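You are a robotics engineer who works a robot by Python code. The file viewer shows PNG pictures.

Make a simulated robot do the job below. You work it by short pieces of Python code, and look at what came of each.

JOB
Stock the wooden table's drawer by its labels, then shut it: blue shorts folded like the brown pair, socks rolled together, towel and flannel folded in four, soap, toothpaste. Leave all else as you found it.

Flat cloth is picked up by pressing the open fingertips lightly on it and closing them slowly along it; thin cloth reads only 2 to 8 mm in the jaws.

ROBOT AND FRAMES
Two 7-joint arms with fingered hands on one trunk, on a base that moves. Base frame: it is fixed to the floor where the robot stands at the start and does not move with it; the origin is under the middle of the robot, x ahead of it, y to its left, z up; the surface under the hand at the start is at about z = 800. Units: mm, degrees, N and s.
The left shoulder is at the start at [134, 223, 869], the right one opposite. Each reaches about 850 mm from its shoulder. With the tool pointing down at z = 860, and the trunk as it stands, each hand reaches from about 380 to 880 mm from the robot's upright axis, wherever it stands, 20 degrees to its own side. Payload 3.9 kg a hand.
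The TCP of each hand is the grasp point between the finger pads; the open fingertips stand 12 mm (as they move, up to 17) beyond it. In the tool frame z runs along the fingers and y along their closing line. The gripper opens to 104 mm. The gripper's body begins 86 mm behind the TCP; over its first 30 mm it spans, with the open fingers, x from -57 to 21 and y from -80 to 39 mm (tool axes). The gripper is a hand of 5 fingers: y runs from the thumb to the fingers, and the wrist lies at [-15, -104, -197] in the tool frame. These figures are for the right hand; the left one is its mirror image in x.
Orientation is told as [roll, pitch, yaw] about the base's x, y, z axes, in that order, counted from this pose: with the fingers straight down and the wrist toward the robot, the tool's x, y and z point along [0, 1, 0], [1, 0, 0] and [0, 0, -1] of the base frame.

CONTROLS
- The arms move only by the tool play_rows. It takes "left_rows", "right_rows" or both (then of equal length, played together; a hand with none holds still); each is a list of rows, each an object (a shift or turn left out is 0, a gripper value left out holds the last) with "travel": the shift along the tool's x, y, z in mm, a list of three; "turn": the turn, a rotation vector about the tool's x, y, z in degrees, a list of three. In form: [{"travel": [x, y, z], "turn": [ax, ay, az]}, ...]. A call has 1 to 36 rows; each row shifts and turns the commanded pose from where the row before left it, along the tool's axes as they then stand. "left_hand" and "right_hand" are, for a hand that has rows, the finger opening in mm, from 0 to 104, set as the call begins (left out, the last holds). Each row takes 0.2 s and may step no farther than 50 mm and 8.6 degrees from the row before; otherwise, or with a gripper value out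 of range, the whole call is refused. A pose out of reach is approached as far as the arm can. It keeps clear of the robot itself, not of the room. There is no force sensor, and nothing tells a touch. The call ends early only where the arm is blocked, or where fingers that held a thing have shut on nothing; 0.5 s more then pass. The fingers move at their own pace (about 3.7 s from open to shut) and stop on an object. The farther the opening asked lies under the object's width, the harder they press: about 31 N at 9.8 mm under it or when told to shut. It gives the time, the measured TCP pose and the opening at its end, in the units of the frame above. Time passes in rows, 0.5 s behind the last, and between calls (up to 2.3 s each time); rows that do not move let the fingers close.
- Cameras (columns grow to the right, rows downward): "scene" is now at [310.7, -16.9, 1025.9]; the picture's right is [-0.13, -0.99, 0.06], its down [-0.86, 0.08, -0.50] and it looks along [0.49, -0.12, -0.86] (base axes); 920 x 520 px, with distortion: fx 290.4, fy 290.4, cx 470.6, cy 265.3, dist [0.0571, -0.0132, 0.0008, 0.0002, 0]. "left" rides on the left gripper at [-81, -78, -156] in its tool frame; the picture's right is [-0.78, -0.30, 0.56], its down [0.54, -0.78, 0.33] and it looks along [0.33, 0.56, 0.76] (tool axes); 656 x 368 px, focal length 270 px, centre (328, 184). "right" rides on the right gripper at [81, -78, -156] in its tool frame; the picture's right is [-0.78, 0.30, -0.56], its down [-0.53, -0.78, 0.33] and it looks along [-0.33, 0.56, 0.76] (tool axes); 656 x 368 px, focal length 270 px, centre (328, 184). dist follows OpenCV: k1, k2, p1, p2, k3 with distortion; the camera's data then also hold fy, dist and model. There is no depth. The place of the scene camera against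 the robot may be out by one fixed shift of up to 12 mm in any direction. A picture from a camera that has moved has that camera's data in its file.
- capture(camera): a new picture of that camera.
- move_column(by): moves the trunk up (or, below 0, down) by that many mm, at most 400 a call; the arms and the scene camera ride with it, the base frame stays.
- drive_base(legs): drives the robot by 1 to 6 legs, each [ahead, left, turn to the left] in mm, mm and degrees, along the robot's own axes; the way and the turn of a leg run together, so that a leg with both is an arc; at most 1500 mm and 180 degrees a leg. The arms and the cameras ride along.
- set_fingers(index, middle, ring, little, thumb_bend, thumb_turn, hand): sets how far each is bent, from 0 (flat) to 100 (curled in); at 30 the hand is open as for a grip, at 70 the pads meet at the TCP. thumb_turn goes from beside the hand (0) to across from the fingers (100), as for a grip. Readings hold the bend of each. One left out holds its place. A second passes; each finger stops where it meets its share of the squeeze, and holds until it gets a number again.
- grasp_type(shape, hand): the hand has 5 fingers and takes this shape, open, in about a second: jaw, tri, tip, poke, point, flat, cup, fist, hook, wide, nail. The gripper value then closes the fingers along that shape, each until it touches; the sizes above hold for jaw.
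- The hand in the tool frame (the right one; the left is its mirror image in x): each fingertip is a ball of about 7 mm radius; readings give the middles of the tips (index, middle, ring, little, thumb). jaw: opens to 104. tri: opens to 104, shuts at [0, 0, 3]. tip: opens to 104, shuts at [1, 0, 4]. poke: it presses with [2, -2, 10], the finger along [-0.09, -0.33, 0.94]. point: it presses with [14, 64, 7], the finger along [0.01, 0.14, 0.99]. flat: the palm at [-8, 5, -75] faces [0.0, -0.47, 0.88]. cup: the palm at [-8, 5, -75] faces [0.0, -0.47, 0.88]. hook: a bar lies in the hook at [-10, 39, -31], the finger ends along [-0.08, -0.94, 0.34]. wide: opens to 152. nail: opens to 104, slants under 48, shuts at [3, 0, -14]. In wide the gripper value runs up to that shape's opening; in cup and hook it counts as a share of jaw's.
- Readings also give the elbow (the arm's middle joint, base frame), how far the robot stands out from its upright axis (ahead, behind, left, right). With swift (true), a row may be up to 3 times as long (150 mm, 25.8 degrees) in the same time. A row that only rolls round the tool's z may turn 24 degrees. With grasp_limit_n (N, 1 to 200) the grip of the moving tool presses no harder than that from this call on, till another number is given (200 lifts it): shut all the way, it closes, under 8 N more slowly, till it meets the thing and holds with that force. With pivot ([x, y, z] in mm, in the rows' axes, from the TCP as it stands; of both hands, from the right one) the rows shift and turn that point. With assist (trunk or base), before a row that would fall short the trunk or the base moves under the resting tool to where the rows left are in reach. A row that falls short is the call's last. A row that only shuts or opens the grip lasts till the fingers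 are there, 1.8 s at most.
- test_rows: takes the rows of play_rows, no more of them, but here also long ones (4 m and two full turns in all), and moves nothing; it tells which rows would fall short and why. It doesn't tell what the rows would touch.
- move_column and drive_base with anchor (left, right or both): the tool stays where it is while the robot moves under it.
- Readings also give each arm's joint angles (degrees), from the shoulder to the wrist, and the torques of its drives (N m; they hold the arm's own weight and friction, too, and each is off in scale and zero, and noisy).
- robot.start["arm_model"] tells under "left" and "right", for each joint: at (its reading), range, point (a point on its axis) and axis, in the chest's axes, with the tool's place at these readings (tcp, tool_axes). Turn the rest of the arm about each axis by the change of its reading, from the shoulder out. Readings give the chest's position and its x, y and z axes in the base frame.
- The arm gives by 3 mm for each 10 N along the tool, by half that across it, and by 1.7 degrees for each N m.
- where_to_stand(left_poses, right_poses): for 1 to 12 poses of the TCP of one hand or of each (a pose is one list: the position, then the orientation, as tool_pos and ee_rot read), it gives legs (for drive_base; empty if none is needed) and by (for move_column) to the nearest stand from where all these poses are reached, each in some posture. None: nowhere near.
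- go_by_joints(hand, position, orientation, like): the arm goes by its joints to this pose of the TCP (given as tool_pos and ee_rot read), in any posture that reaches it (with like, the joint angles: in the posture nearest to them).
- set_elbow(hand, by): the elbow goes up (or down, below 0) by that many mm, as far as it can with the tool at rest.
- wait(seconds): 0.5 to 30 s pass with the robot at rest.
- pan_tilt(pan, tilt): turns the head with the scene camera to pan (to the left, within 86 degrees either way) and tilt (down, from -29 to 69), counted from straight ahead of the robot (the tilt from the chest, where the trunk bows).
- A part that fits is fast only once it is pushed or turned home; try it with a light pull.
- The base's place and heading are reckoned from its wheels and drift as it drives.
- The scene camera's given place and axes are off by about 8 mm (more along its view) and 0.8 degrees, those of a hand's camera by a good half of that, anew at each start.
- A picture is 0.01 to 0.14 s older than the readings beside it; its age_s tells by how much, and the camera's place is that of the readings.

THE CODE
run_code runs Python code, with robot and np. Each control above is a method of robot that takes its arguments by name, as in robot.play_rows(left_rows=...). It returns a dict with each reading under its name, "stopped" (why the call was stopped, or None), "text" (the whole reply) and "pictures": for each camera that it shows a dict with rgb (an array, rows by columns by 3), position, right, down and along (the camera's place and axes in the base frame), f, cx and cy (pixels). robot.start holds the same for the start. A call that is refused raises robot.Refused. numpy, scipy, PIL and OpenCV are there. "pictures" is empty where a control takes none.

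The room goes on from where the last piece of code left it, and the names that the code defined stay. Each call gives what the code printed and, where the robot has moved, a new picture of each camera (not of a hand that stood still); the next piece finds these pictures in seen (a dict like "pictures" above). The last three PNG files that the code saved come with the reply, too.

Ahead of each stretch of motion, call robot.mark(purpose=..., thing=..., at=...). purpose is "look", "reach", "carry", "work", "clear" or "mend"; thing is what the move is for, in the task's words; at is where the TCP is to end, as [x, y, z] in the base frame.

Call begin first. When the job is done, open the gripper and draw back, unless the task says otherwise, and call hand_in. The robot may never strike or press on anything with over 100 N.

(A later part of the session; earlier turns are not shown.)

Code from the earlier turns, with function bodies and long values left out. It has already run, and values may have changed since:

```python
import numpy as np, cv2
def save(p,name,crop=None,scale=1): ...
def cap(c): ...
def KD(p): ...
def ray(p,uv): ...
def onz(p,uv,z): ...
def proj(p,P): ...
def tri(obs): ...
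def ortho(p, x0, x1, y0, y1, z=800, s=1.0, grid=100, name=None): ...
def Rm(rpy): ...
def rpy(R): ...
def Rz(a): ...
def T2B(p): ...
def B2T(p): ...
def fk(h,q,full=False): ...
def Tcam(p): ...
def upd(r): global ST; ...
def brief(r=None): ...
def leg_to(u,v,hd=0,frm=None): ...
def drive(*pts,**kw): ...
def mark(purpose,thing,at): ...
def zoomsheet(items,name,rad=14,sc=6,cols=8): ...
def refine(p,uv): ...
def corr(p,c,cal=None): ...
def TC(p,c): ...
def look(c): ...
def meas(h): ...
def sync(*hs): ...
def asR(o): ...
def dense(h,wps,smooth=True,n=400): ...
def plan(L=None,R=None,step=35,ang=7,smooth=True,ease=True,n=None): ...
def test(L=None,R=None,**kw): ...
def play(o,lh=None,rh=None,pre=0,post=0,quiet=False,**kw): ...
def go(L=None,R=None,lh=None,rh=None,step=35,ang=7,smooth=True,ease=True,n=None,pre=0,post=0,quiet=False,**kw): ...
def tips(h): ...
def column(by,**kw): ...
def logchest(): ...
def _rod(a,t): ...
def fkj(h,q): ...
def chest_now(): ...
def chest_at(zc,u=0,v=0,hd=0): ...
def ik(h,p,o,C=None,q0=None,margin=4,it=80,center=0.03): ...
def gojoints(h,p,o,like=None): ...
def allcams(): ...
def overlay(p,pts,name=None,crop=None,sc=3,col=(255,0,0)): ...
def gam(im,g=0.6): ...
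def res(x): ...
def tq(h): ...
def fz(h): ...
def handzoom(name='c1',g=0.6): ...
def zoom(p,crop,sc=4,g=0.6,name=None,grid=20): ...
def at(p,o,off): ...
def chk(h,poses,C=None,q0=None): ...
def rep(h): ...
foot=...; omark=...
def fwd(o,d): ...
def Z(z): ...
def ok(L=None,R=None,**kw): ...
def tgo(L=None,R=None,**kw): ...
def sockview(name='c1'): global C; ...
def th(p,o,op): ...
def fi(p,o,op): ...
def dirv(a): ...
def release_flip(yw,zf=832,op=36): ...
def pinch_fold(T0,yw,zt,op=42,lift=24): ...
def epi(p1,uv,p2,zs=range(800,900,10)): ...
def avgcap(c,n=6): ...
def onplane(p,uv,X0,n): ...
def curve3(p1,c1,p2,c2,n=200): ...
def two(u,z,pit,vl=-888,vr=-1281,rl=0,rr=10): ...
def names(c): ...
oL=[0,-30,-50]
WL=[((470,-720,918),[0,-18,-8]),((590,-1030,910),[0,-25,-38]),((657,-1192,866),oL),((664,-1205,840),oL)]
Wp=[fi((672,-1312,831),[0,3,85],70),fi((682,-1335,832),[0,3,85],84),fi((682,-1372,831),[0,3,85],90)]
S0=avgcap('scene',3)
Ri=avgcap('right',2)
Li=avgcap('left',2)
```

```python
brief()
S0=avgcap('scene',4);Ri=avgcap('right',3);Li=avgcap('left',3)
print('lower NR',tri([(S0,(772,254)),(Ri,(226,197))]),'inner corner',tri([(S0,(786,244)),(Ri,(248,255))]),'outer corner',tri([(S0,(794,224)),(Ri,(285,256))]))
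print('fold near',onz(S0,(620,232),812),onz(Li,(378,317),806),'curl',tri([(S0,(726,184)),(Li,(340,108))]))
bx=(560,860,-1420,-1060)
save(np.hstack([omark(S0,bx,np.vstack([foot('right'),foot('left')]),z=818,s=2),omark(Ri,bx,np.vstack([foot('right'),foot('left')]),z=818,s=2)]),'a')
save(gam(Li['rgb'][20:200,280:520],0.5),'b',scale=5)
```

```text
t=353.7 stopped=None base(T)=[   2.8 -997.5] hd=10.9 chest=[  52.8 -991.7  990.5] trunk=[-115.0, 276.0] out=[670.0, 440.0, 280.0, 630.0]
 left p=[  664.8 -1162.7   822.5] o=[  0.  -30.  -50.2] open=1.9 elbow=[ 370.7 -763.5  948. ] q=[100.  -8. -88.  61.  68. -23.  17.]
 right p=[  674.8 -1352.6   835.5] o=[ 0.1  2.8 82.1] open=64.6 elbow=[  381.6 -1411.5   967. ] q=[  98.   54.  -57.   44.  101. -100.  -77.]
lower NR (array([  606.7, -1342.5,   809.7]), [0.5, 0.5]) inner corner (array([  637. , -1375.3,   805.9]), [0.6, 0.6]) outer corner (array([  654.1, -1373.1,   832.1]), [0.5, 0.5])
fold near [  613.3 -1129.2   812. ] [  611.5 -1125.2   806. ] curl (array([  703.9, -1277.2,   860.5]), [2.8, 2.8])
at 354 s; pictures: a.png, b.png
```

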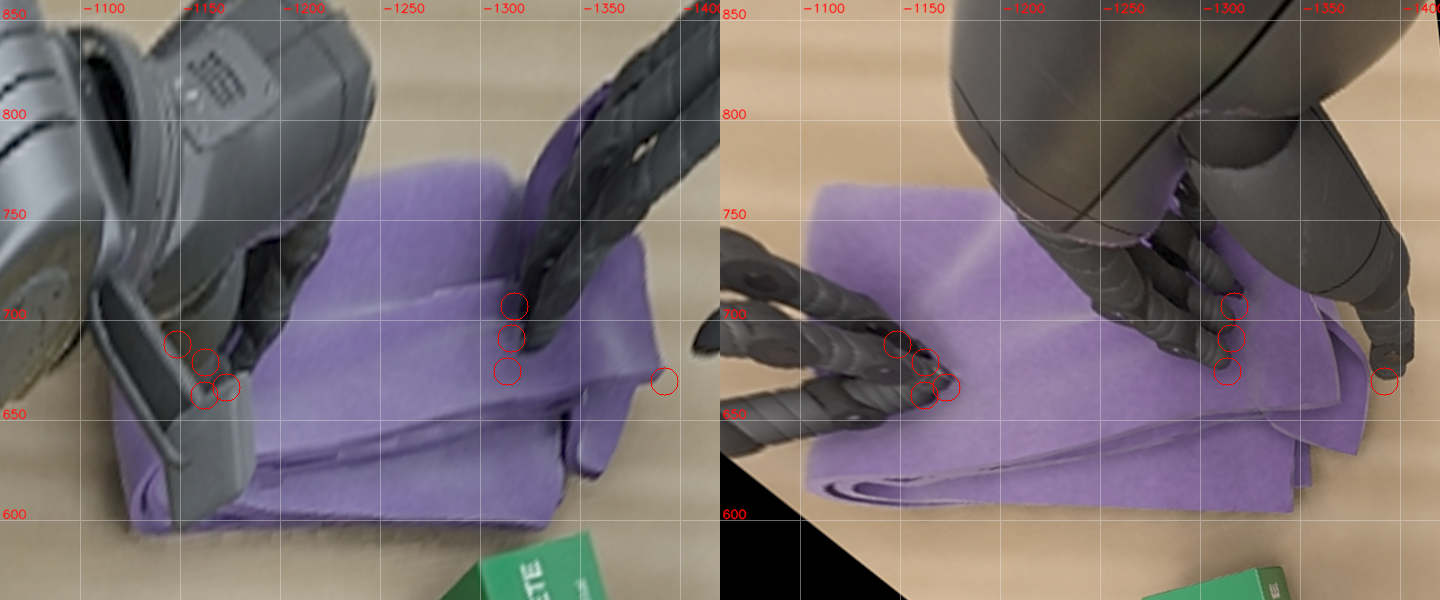

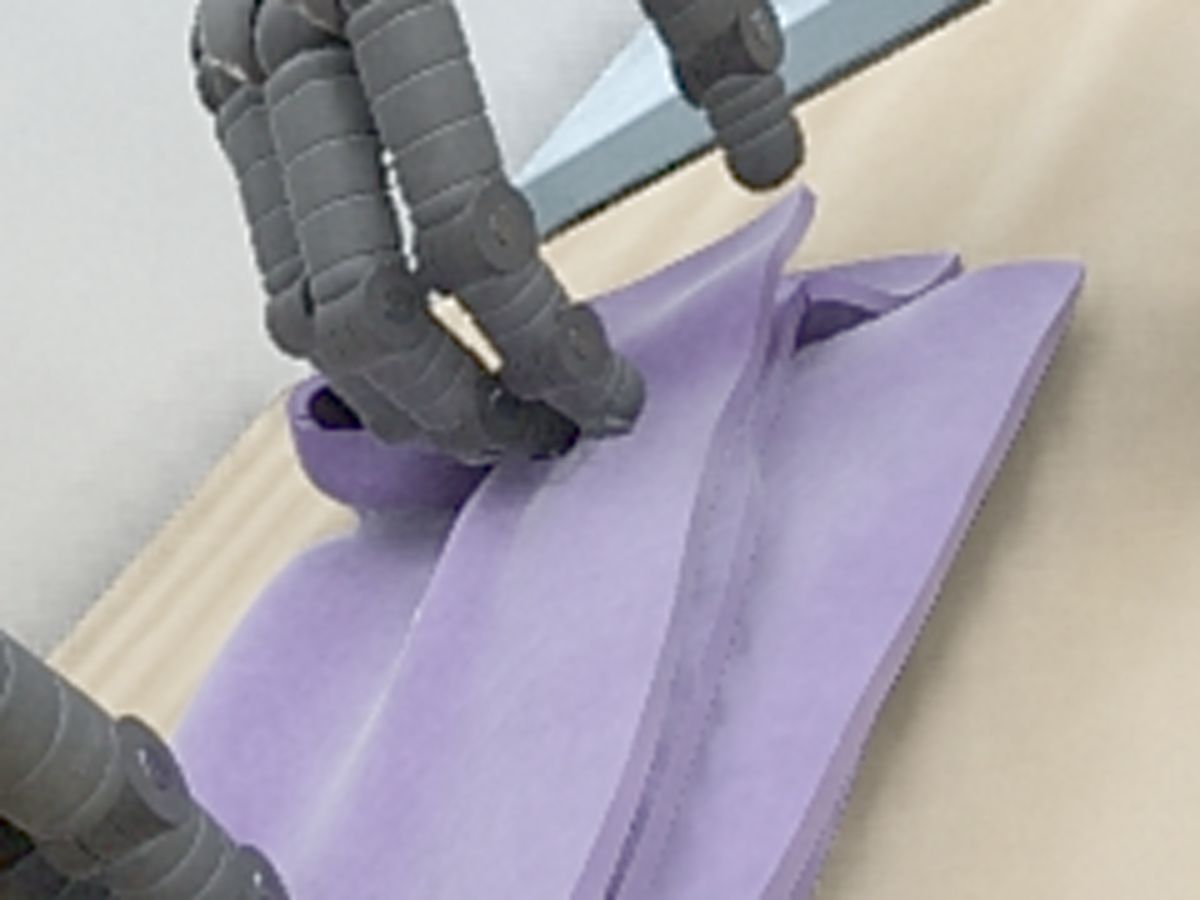

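```python
oL=[0,-30,-50]
mark('mend','towel',(664,-1095,822))
r=tgo(L=[((664,-1095,821.5),oL)],step=12,quiet=True);rep('left')
oR=[0,-6,72]
mark('mend','towel',(722,-1185,845))
r=tgo(R=[((680,-1340,880),[0,0,80]),((705,-1260,905),[0,-4,75]),((720,-1190,885),oR)],rh=4,step=18,quiet=True)
S0=avgcap('scene',4);Ri=avgcap('right',3);Li=avgcap('left',3)
save(zoom(S0,(540,110,820,290),sc=5,g=0.55),'a');save(gam(np.vstack([Ri['rgb'],Li['rgb']]),0.55),'c',scale=1.7);print(tips('right'));brief()
```

```text
left cmd [  664.  -1095.    821.5] err [ 1.2 -2.3  1. ] open 0.3 tq [17.4 -1.   4.3  0.4]
[[  666.4 -1107.6   822.8]
 [  679.2 -1097.2   823.4]
 [  687.1 -1081.6   822.7]
 [  661.9 -1097.2   819.5]]
[[  719.2 -1178.5   880.4]
 [  736.1 -1182.8   880. ]
 [  750.5 -1188.8   883.3]
 [  765.7 -1191.7   896.9]
 [  719.1 -1198.1   879.9]]
t=358.7 stopped=None base(T)=[   2.8 -997.5] hd=10.9 chest=[  53.2 -990.9  990.1] trunk=[-115.0, 276.0] out=[730.0, 440.0, 280.0, 520.0]
 left p=[  665.5 -1096.4   822.7] o=[  0.1 -29.9 -50.2] open=0.3 elbow=[ 365.  -702.3  948. ] q=[100.   3. -88.  70.  71. -23.  14.]
 right p=[  722.  -1189.3   883.5] o=[ 0.  -6.3 72. ] open=4.2 elbow=[  414.3 -1366.    967. ] q=[100.  44. -55.  54. 102. -86. -52.]
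at 359 s; pictures: scene, right, left, a.png, c.png
```

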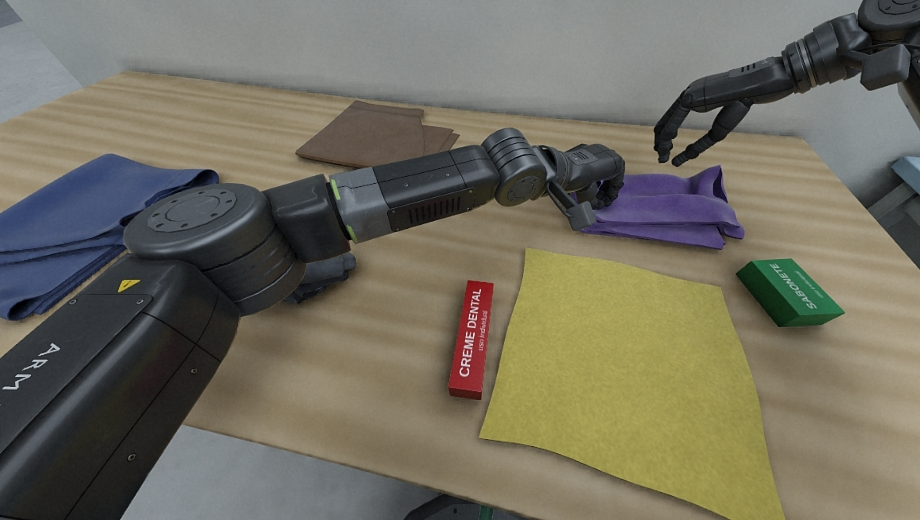

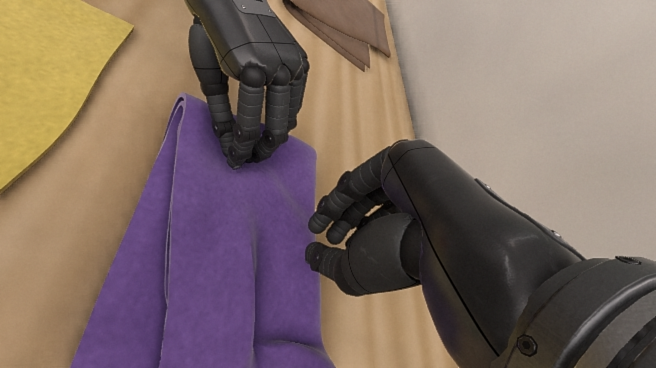

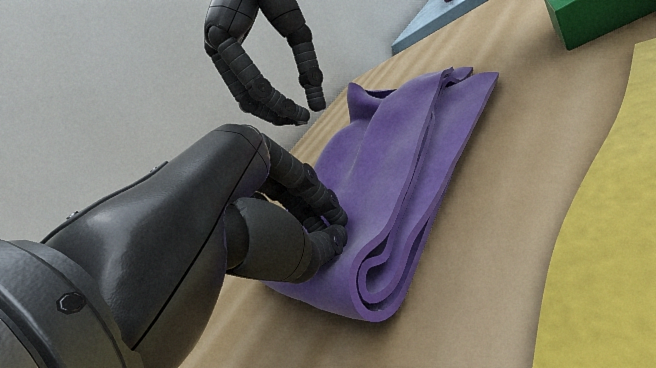

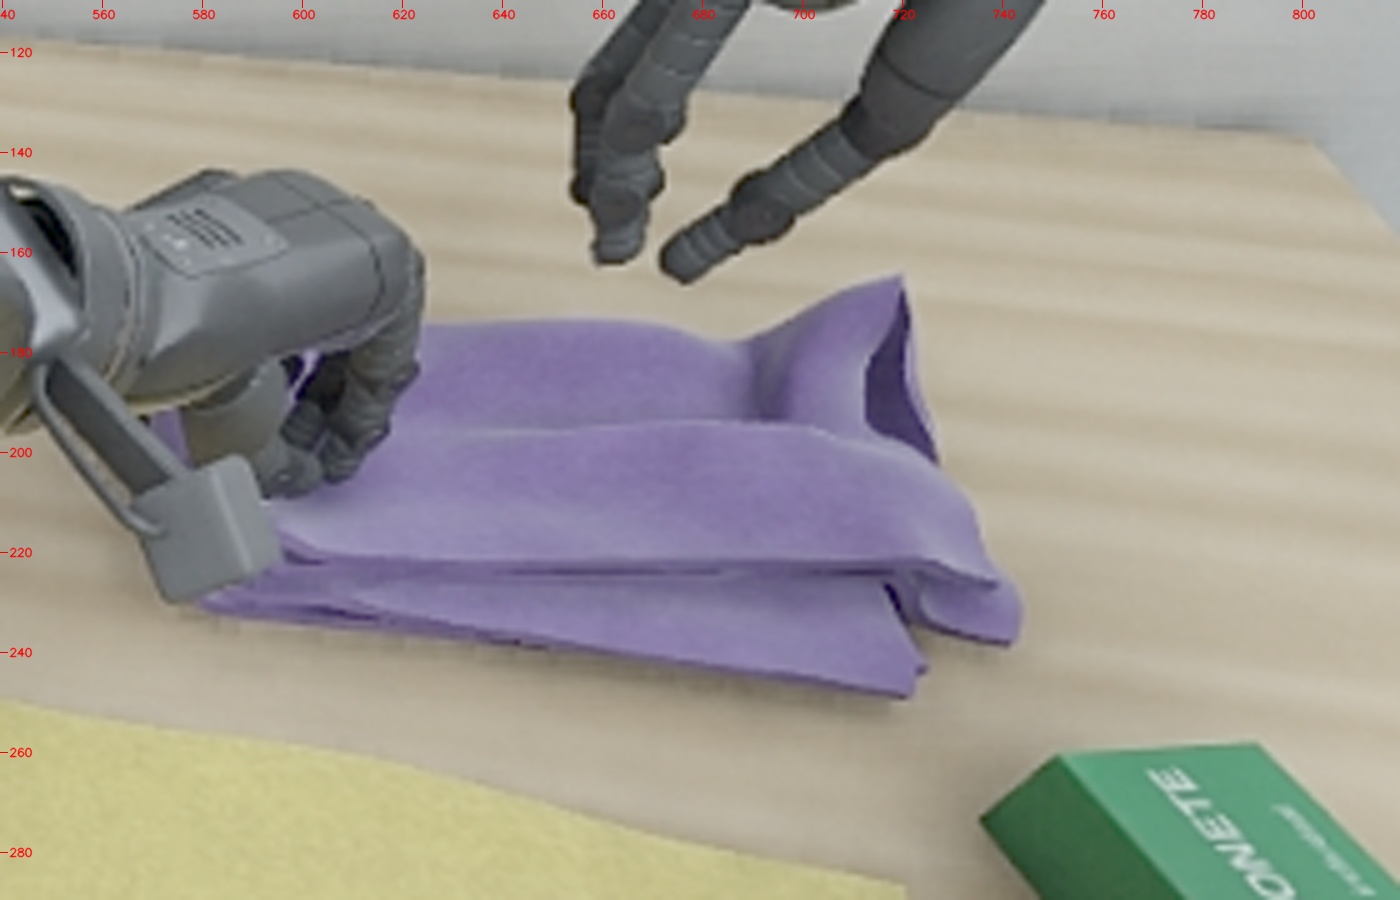

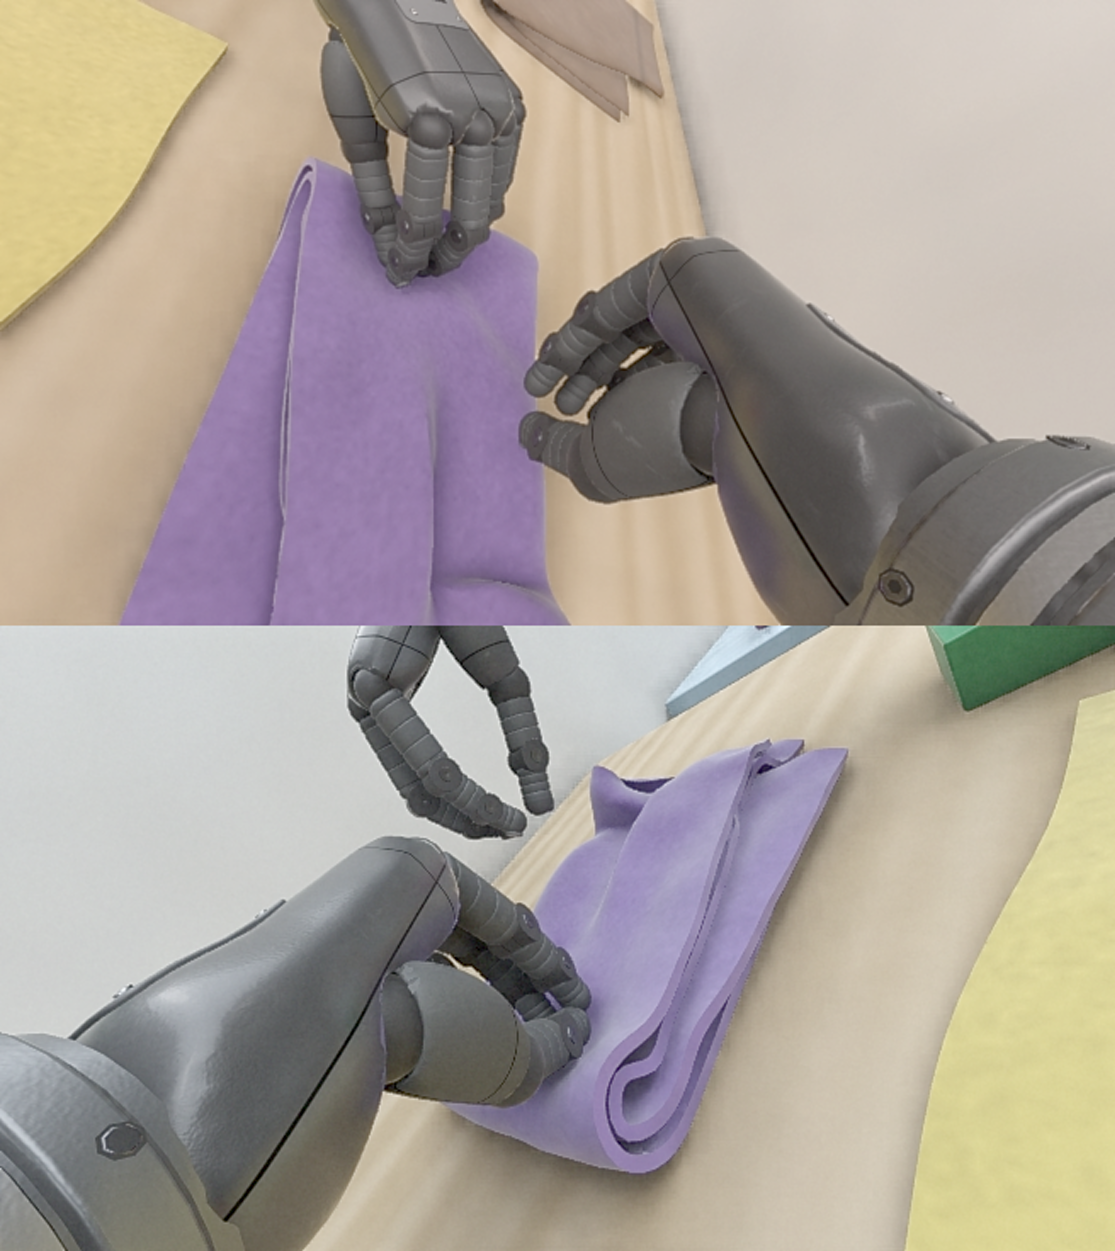

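```python
print(tri([(S0,(719.5,165)),(Li,(350,82))]),tri([(S0,(739,226)),(Li,(452,68))]),tri([(S0,(742,238)),(Li,(472,68))]),tri([(S0,(722,248)),(Li,(498,73))]))
mark('mend','towel',(730,-1315,825))
oR=[0,-6,70]
Wp=[((726,-1205,850),oR),((730,-1228,836),oR),((733,-1270,830),oR),((733,-1312,824),[0,-6,66]),((712,-1345,850),[0,-8,66])]
chk('right',Wp)
r=tgo(R=Wp,step=12,quiet=True)
S0=avgcap('scene',4);Ri=avgcap('right',3);Li=avgcap('left',3)
save(zoom(S0,(540,110,820,290),sc=5,g=0.55),'a');save(gam(np.vstack([Ri['rgb'],Li['rgb']]),0.55),'c',scale=1.7);print(tips('right'));brief()
```

```text
(array([  747.1, -1280.3,   861.9]), [2.4, 2.4]) (array([  649.8, -1306.3,   816.7]), [3.0, 3.0]) (array([  636.2, -1313.5,   805.2]), [2.6, 2.6]) (array([  602.4, -1272.5,   809.9]), [2.9, 2.9])
   r [  726 -1205   850] [0, -6, 70] err 0.0 [ 95.  45. -51.  53. 100. -84. -54.] elb [  411. -1370.   946.] wr [  697. -1327.  1035.]
   r [  730 -1228   836] [0, -6, 70] err 0.0 [ 93.  45. -49.  49.  98. -85. -58.] elb [  410. -1371.   941.] wr [  701. -1350.  1021.]
   r [  733 -1270   830] [0, -6, 70] err 0.0 [ 94.  45. -48.  41.  98. -89. -66.] elb [  410. -1372.   946.] wr [  704. -1392.  1015.]
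   r [  733 -1312   824] [0, -6, 66] err 0.0 [ 94.  47. -46.  37.  96. -89. -68.] elb [  404. -1382.   947.] wr [  696. -1432.  1009.]
   r [  712 -1345   850] [0, -8, 66] err 0.2 [ 94.  52. -44.  40.  99. -92. -68.] elb [  386. -1407.   953.] wr [  672. -1470.  1031.]
[[  712.4 -1334.8   845.7]
 [  727.7 -1342.    846.8]
 [  742.5 -1348.4   848.6]
 [  757.1 -1353.3   862.2]
 [  710.3 -1354.3   844.6]]
t=362.8 stopped=None base(T)=[   2.8 -997.5] hd=10.9 chest=[  52.7 -991.5  991.1] trunk=[-115.0, 276.0] out=[690.0, 440.0, 280.0, 650.0]
 left p=[  665.3 -1096.5   822.5] o=[  0.1 -29.9 -50.2] open=0.6 elbow=[ 365.  -702.3  948. ] q=[100.   3. -88.  70.  71. -23.  14.]
 right p=[  714.1 -1345.9   848.5] o=[-0.  -7.8 65.9] open=4.8 elbow=[  383.  -1409.8   961. ] q=[ 96.  53. -50.  40. 104. -90. -68.]
at 363 s; pictures: scene, right, a.png, c.png
```

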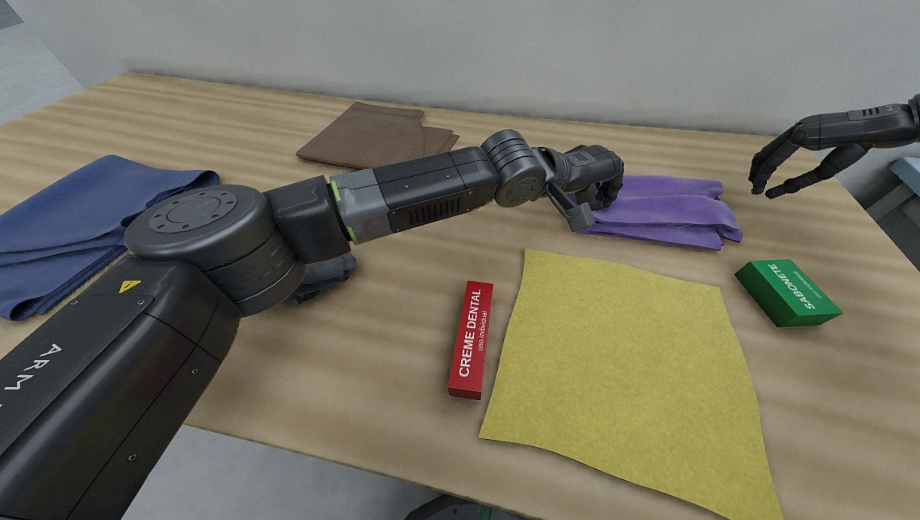

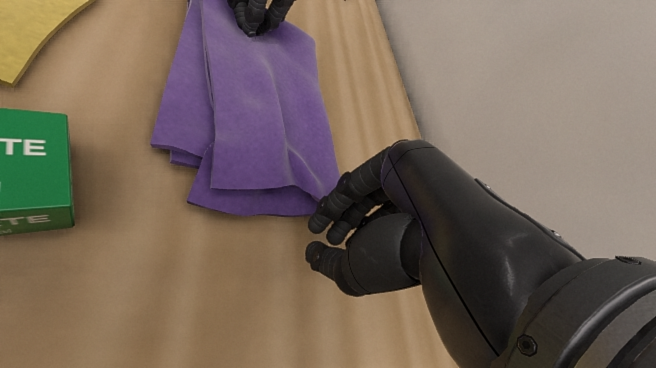

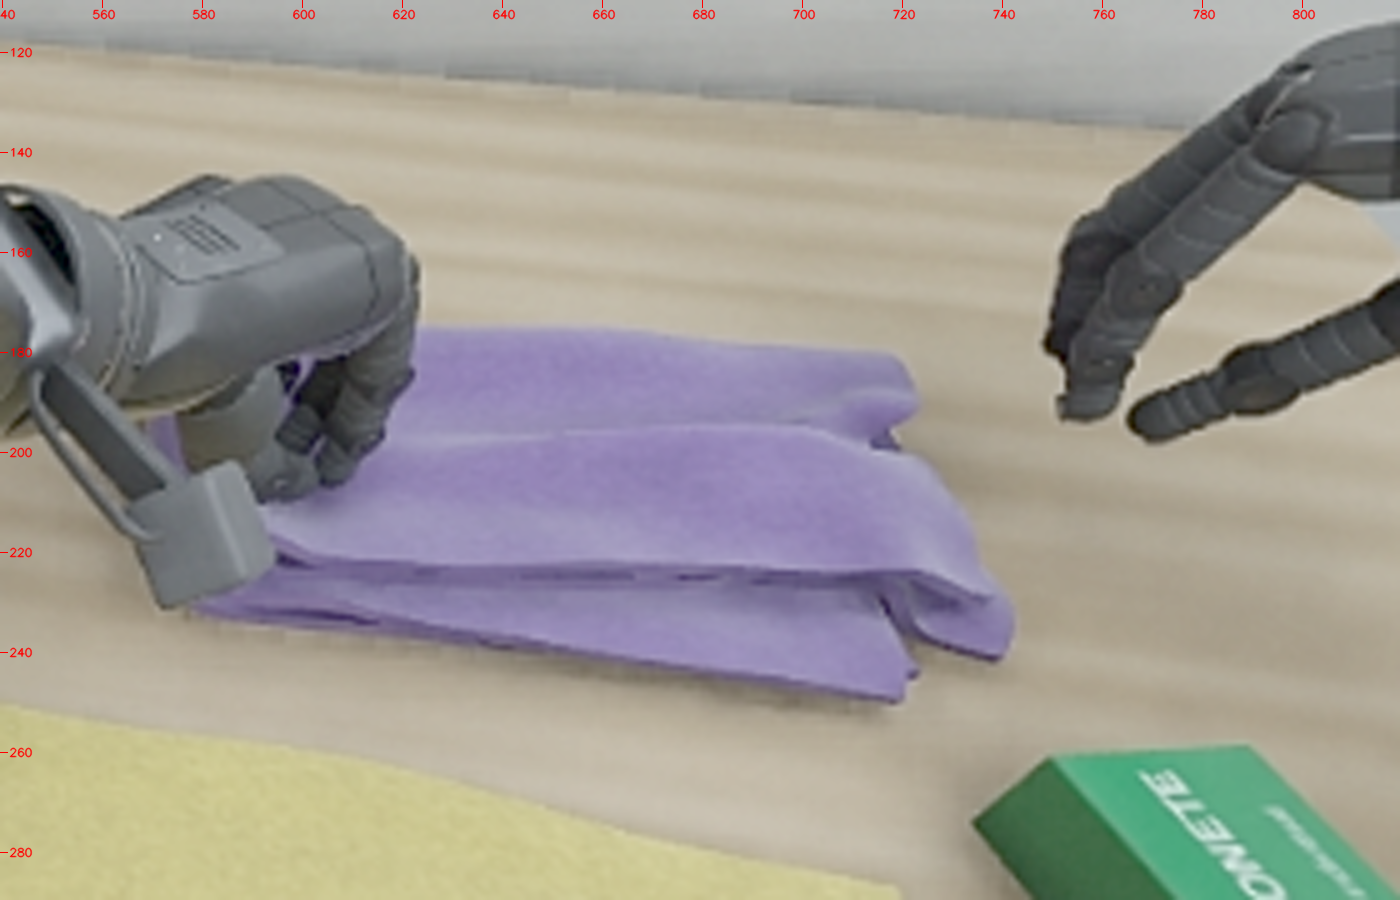

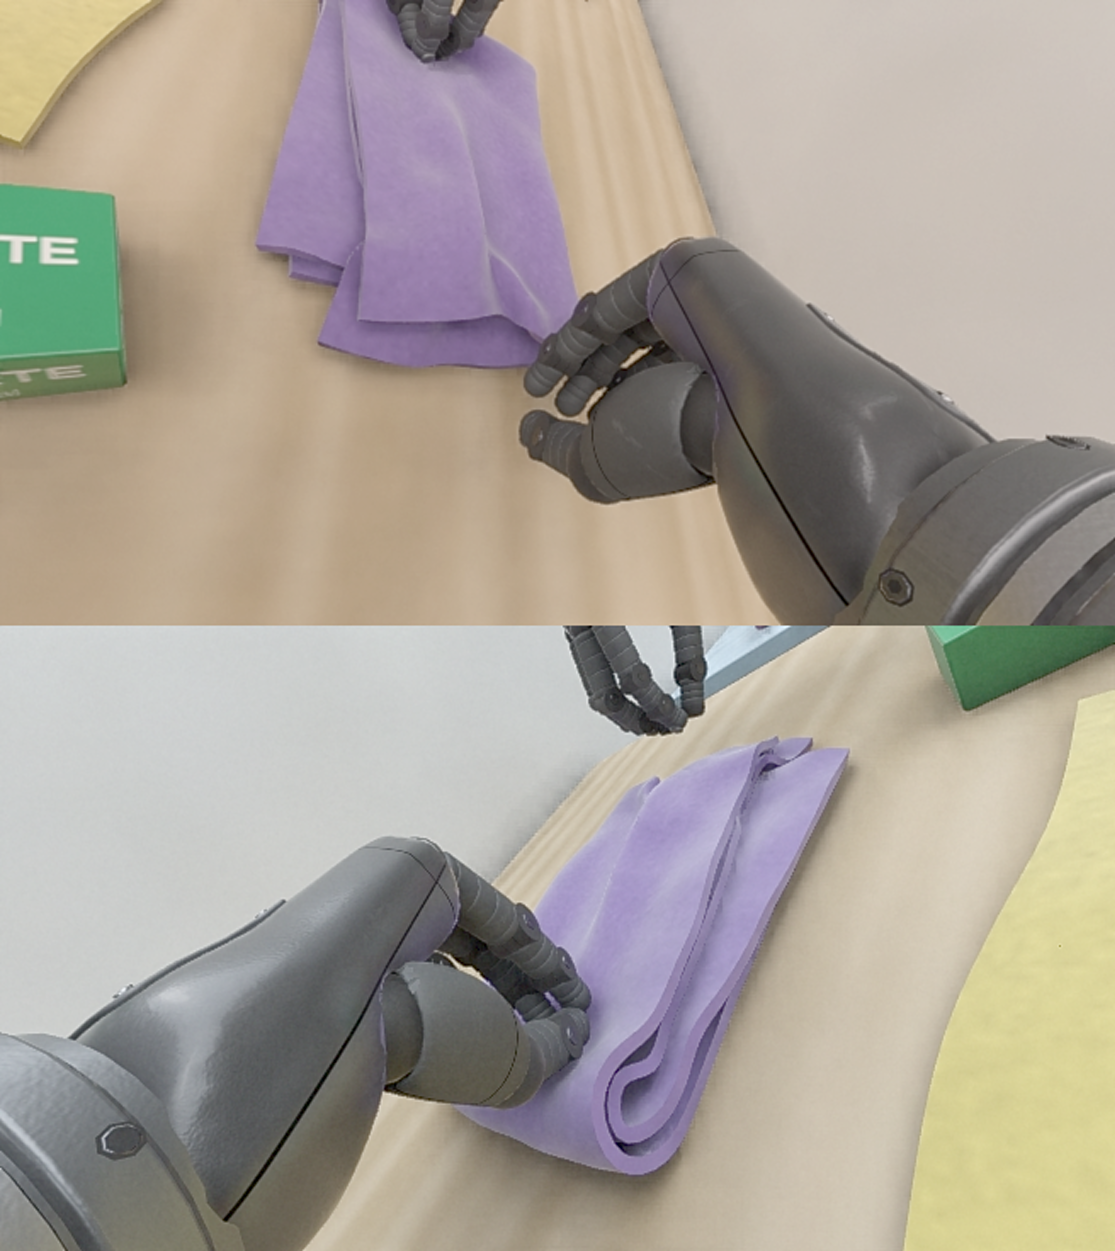

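```python
bx=(570,800,-1350,-1150)
save(np.hstack([omark(Ri,bx,[],z=808,s=4),omark(Ri,bx,[],z=818,s=4)]),'a')
print(tri([(S0,(738,229)),(Ri,(211,188))]),tri([(S0,(739,241)),(Ri,(187,201))]),tri([(S0,(722.5,244)),(Ri,(170,162))]),tri([(S0,(720,249)),(Ri,(151,145))]))
save(gam(Ri['rgb'][90:250,130:360],0.5),'b',scale=6)
```

```text
(array([  644.1, -1304.7,   819. ]), [1.5, 1.5]) (array([  631.9, -1311.1,   805.4]), [1.6, 1.6]) (array([  617.6, -1282.7,   807.5]), [1.9, 1.9]) (array([  603.7, -1273.6,   809.8]), [1.5, 1.5])
at 363 s; pictures: a.png, b.png
```

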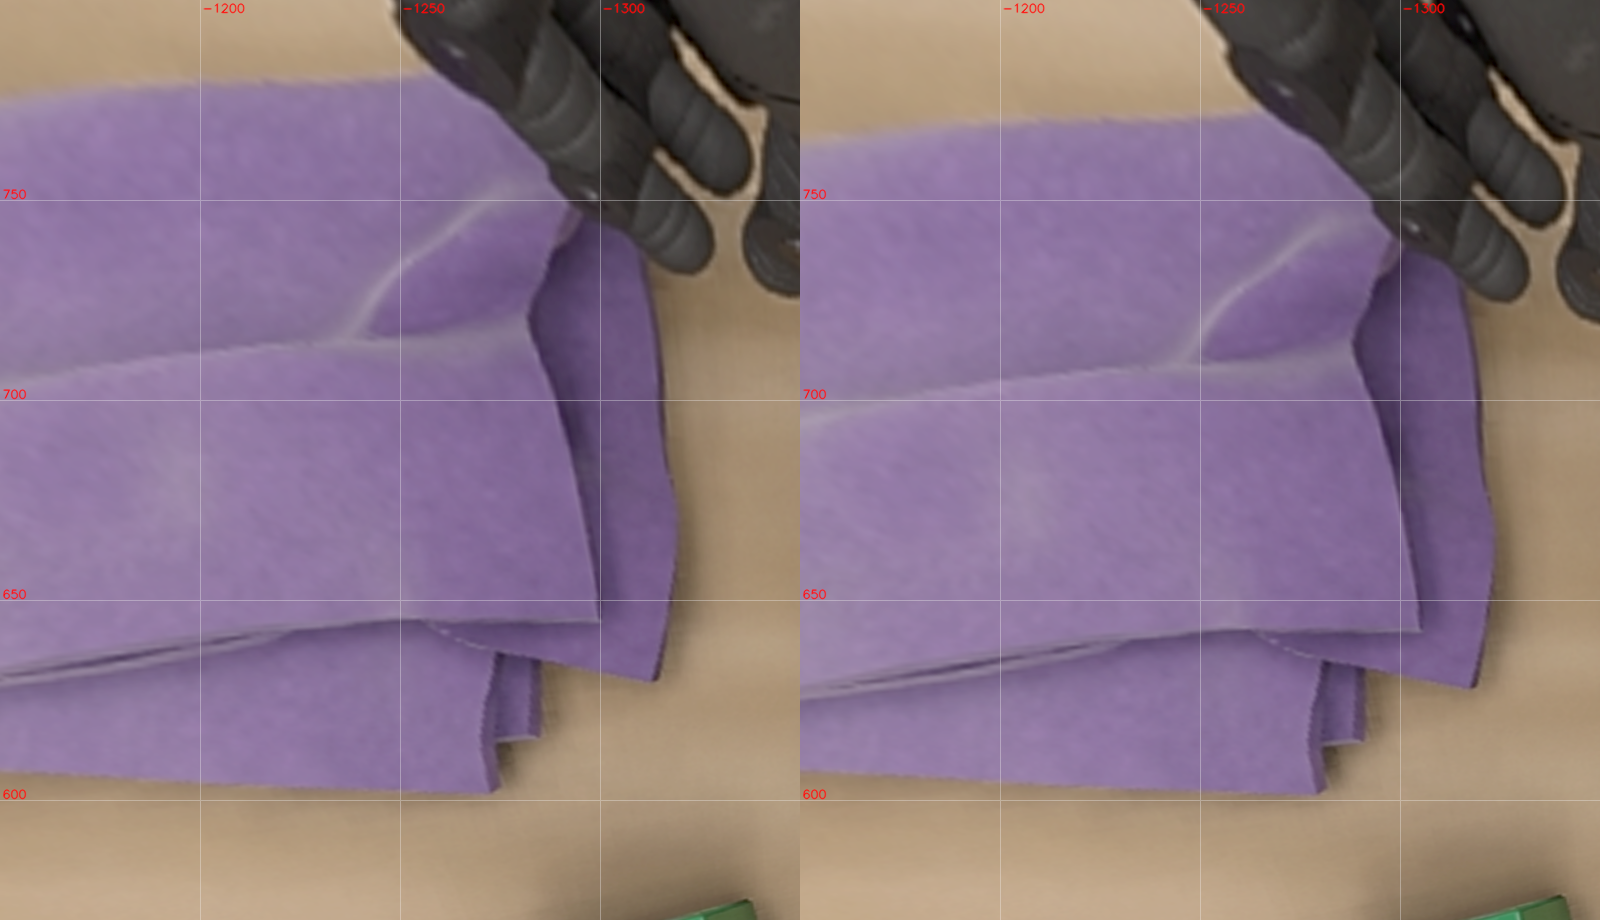

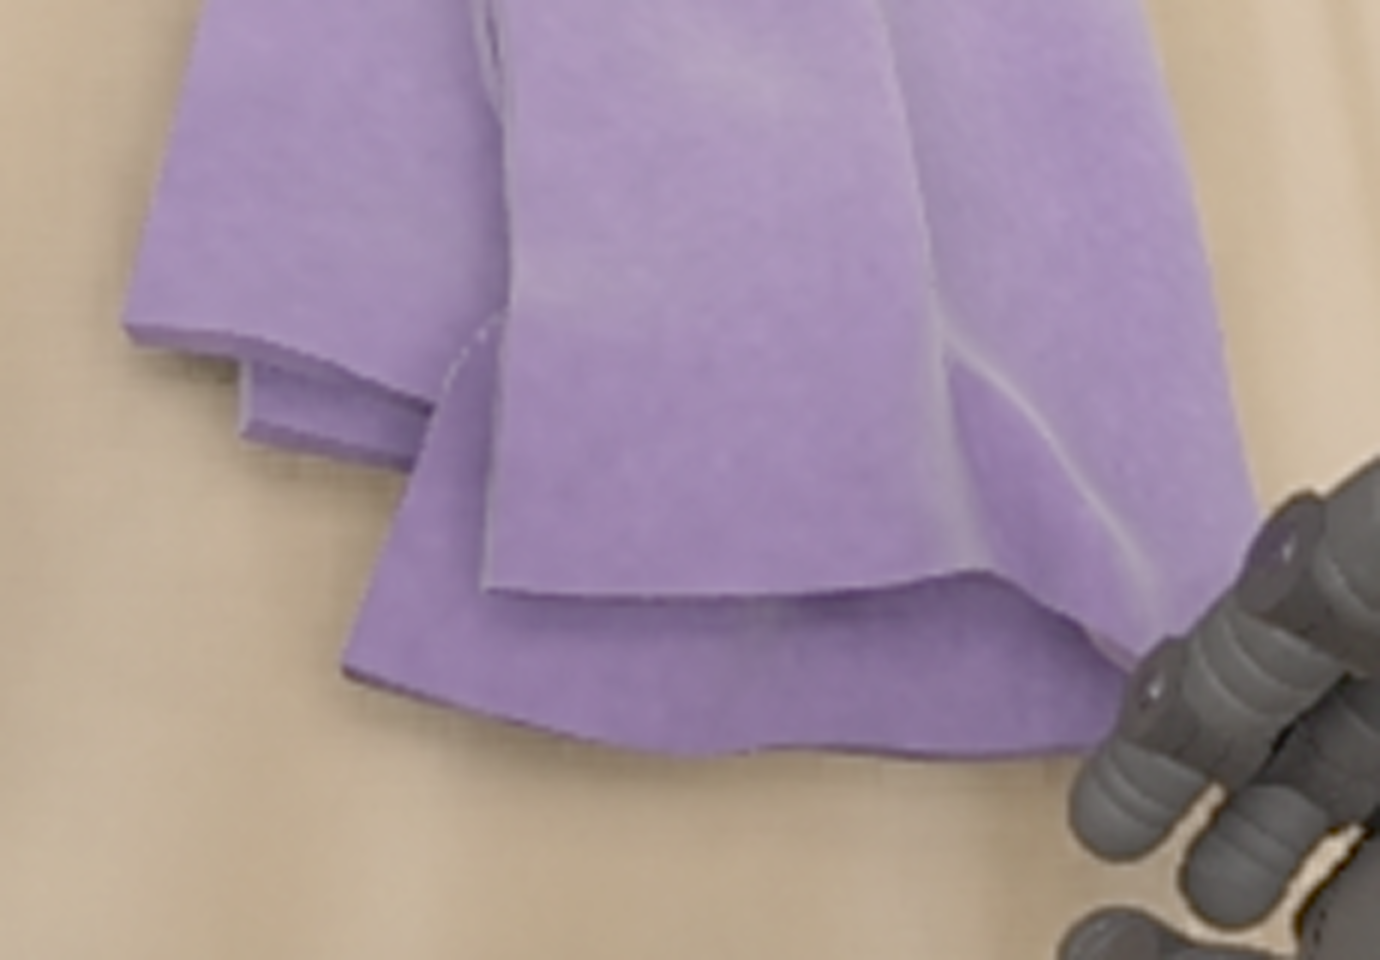

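```python
oR=[0,8,87];op=20
mark('mend','towel',(640,-1312,820))
Wp=[fi((690,-1308,846),[0,2,78],op),fi((669,-1296,830),oR,op),fi((668,-1296,814.5),oR,op)]
r=tgo(R=Wp,rh=op,step=14,quiet=True);rep('right')
r=tgo(R=[fi((637,-1294,814.5),oR,op)],step=8,quiet=True);rep('right')
mark('clear','towel',(640,-1350,875))
r=tgo(R=[fi((637,-1297,840),oR,op),((640,-1345,880),[0,3,78])],step=22,quiet=True)
S0=avgcap('scene',4);Ri=avgcap('right',3);Li=avgcap('left',3)
save(zoom(S0,(540,110,820,290),sc=5,g=0.55),'a');save(gam(np.vstack([Ri['rgb'],Li['rgb']]),0.55),'c',scale=1.7)
save(omark(Ri,(560,800,-1350,-1030),[],z=814,s=3.5),'b')
```

```text
right cmd [  667.1 -1312.8   820.9] err [ 1.4  0.2 -0.3] open 20.2 tq [17.9  1.9  4.9  1.2]
[[  663.7 -1296.3   815. ]
 [  680.8 -1297.7   814.8]
 [  696.6 -1296.8   817.8]
 [  667.8 -1330.9   820.7]]
right cmd [  636.1 -1310.8   820.9] err [ 1.7  0.1 -0.5] open 20.2 tq [15.9  4.3  5.5  1.6]
[[  633.1 -1294.4   814.8]
 [  650.1 -1295.8   814.6]
 [  665.9 -1294.9   817.6]
 [  637.  -1329.    820.6]]
at 368 s; pictures: scene, right, a.png, c.png, b.png
```

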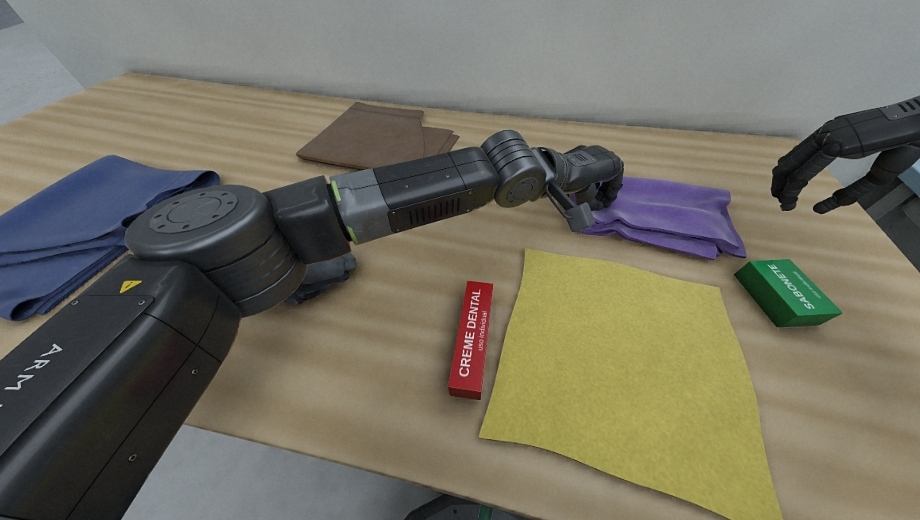

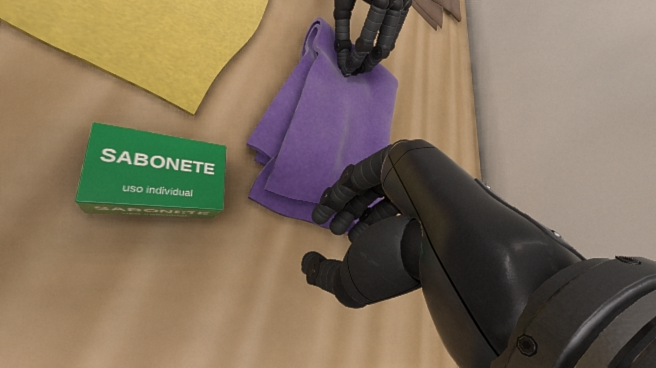

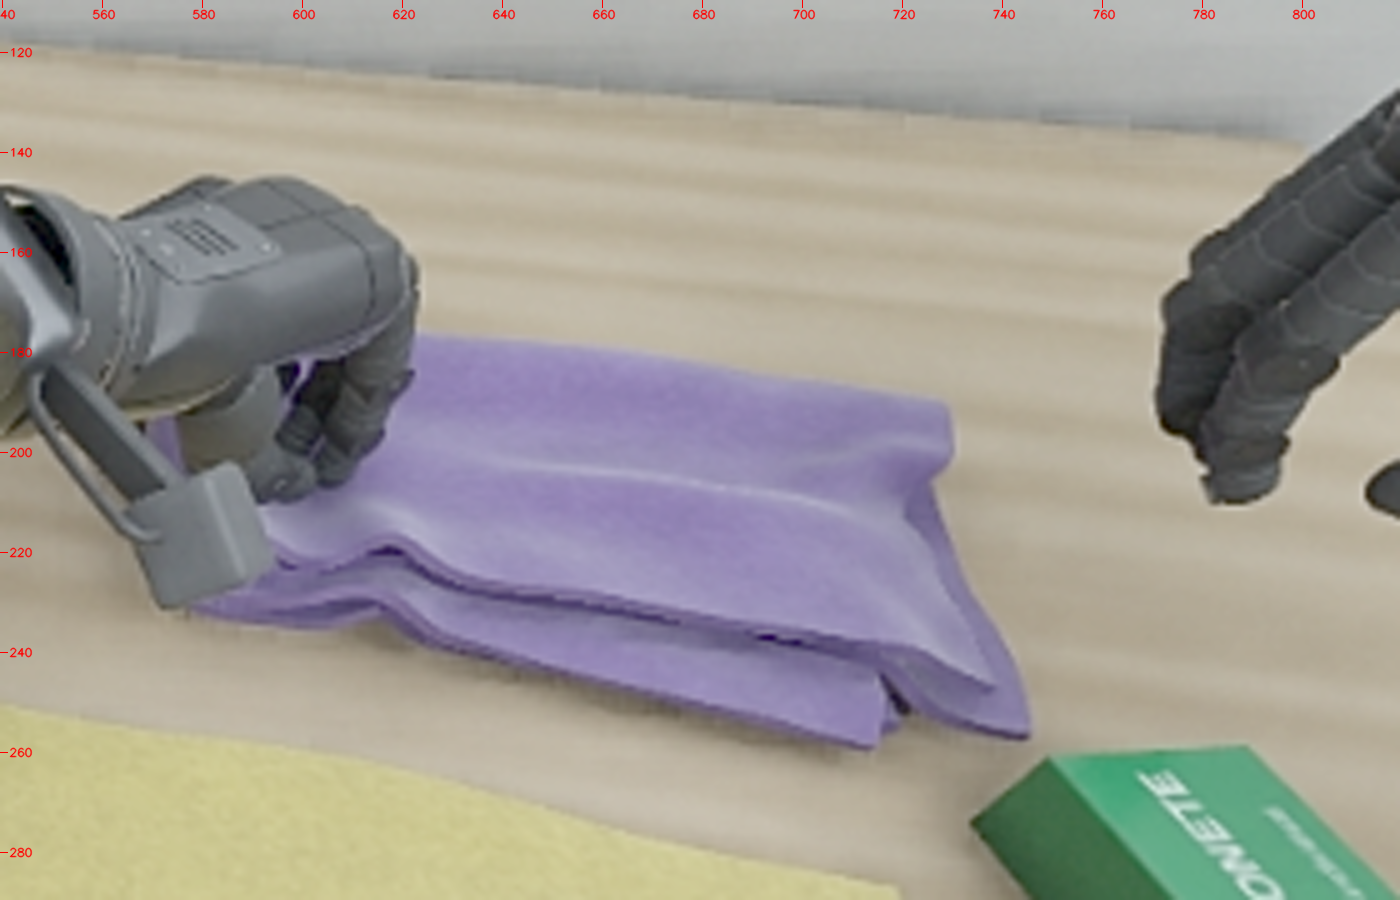

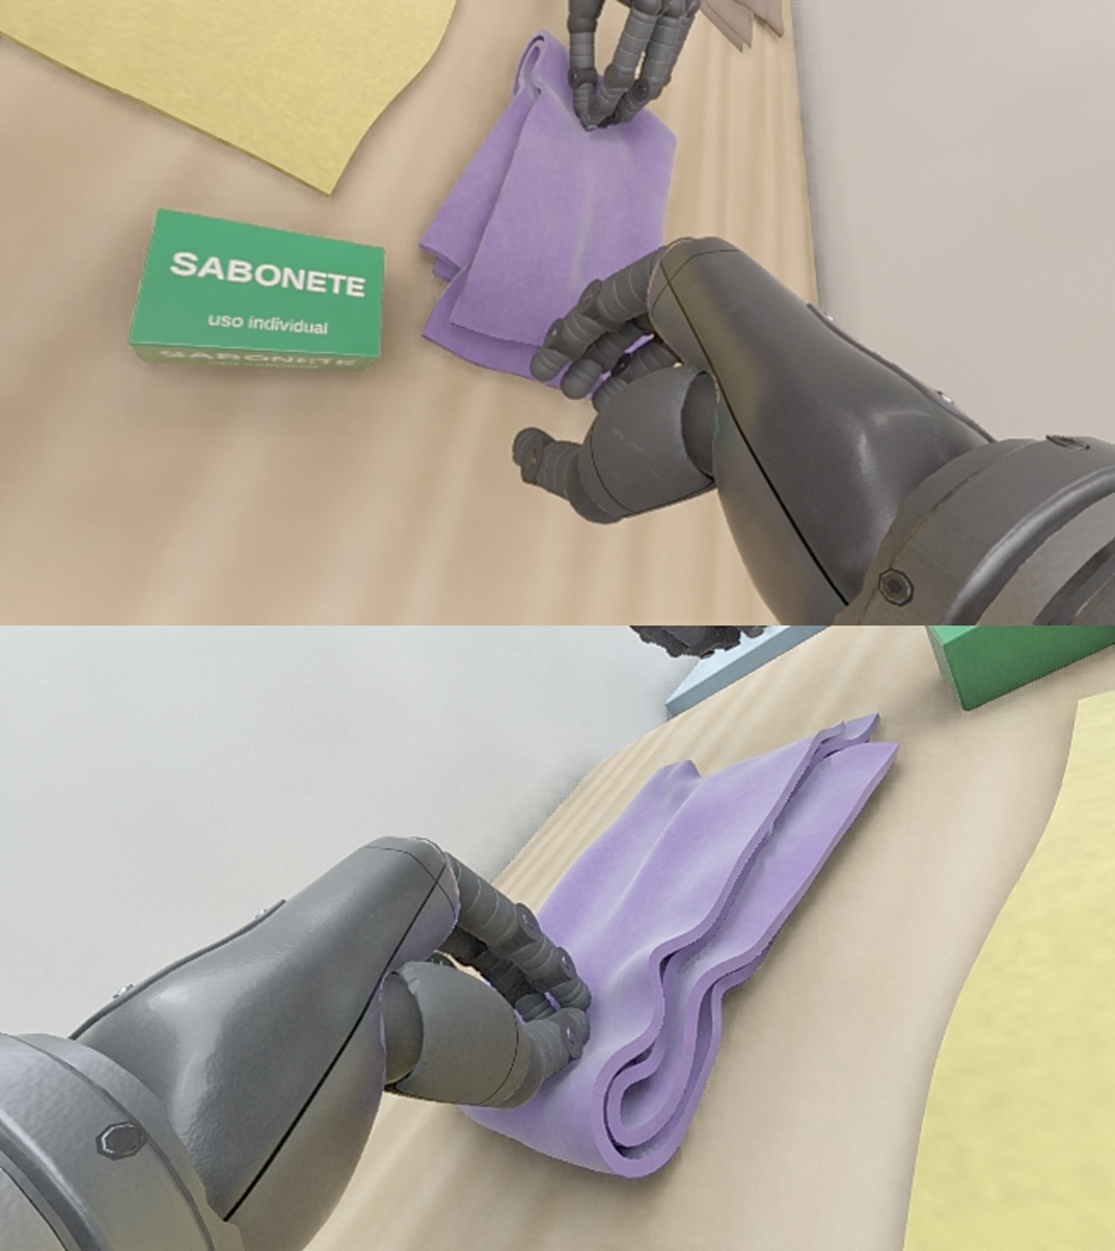

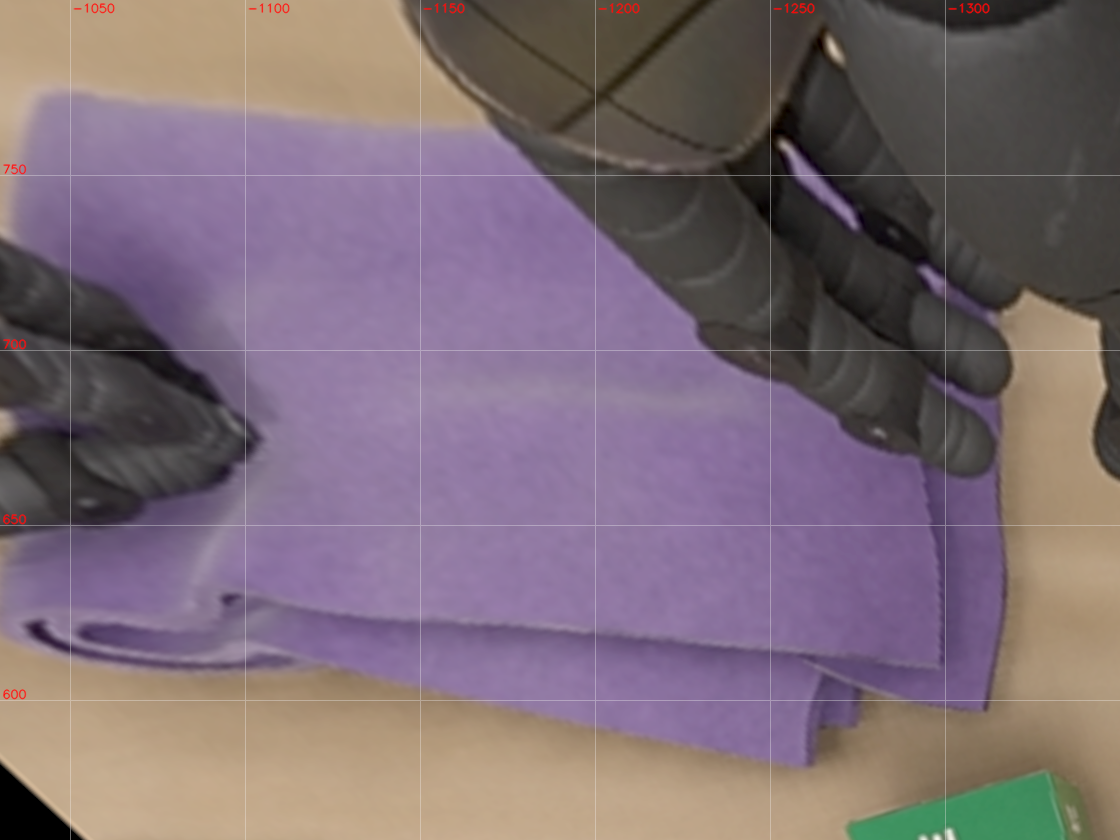

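```python
print('soap top',[onz(Ri,uv,836).round(0) for uv in[(92,123),(226,146),(224,210),(76,203)]])
print('soap tri',tri([(S0,(749.5,261.5)),(Ri,(226,146))]),tri([(S0,(789,259)),(Ri,(224,210))]))
print('FR',tri([(S0,(719,287)),(Ri,(194,114))]))
save(gam(ortho(S0,220,620,-1400,-860,z=803,s=2.4,grid=50),0.8),'a')
save(gam(ortho(Ri,440,640,-1400,-1100,z=803,s=4,grid=50),0.7),'b')
```

```text
soap top [array([  481., -1306.,   836.]), array([  563., -1283.,   836.]), array([  578., -1335.,   836.]), array([  496., -1358.,   836.])]
soap tri (array([  562.9, -1282.6,   833.8]), [0.6, 0.6]) (array([  577.7, -1335.1,   833.7]), [0.6, 0.6])
FR (array([  530.6, -1251.3,   808.3]), [0.3, 0.3])
at 368 s; pictures: a.png, b.png
```

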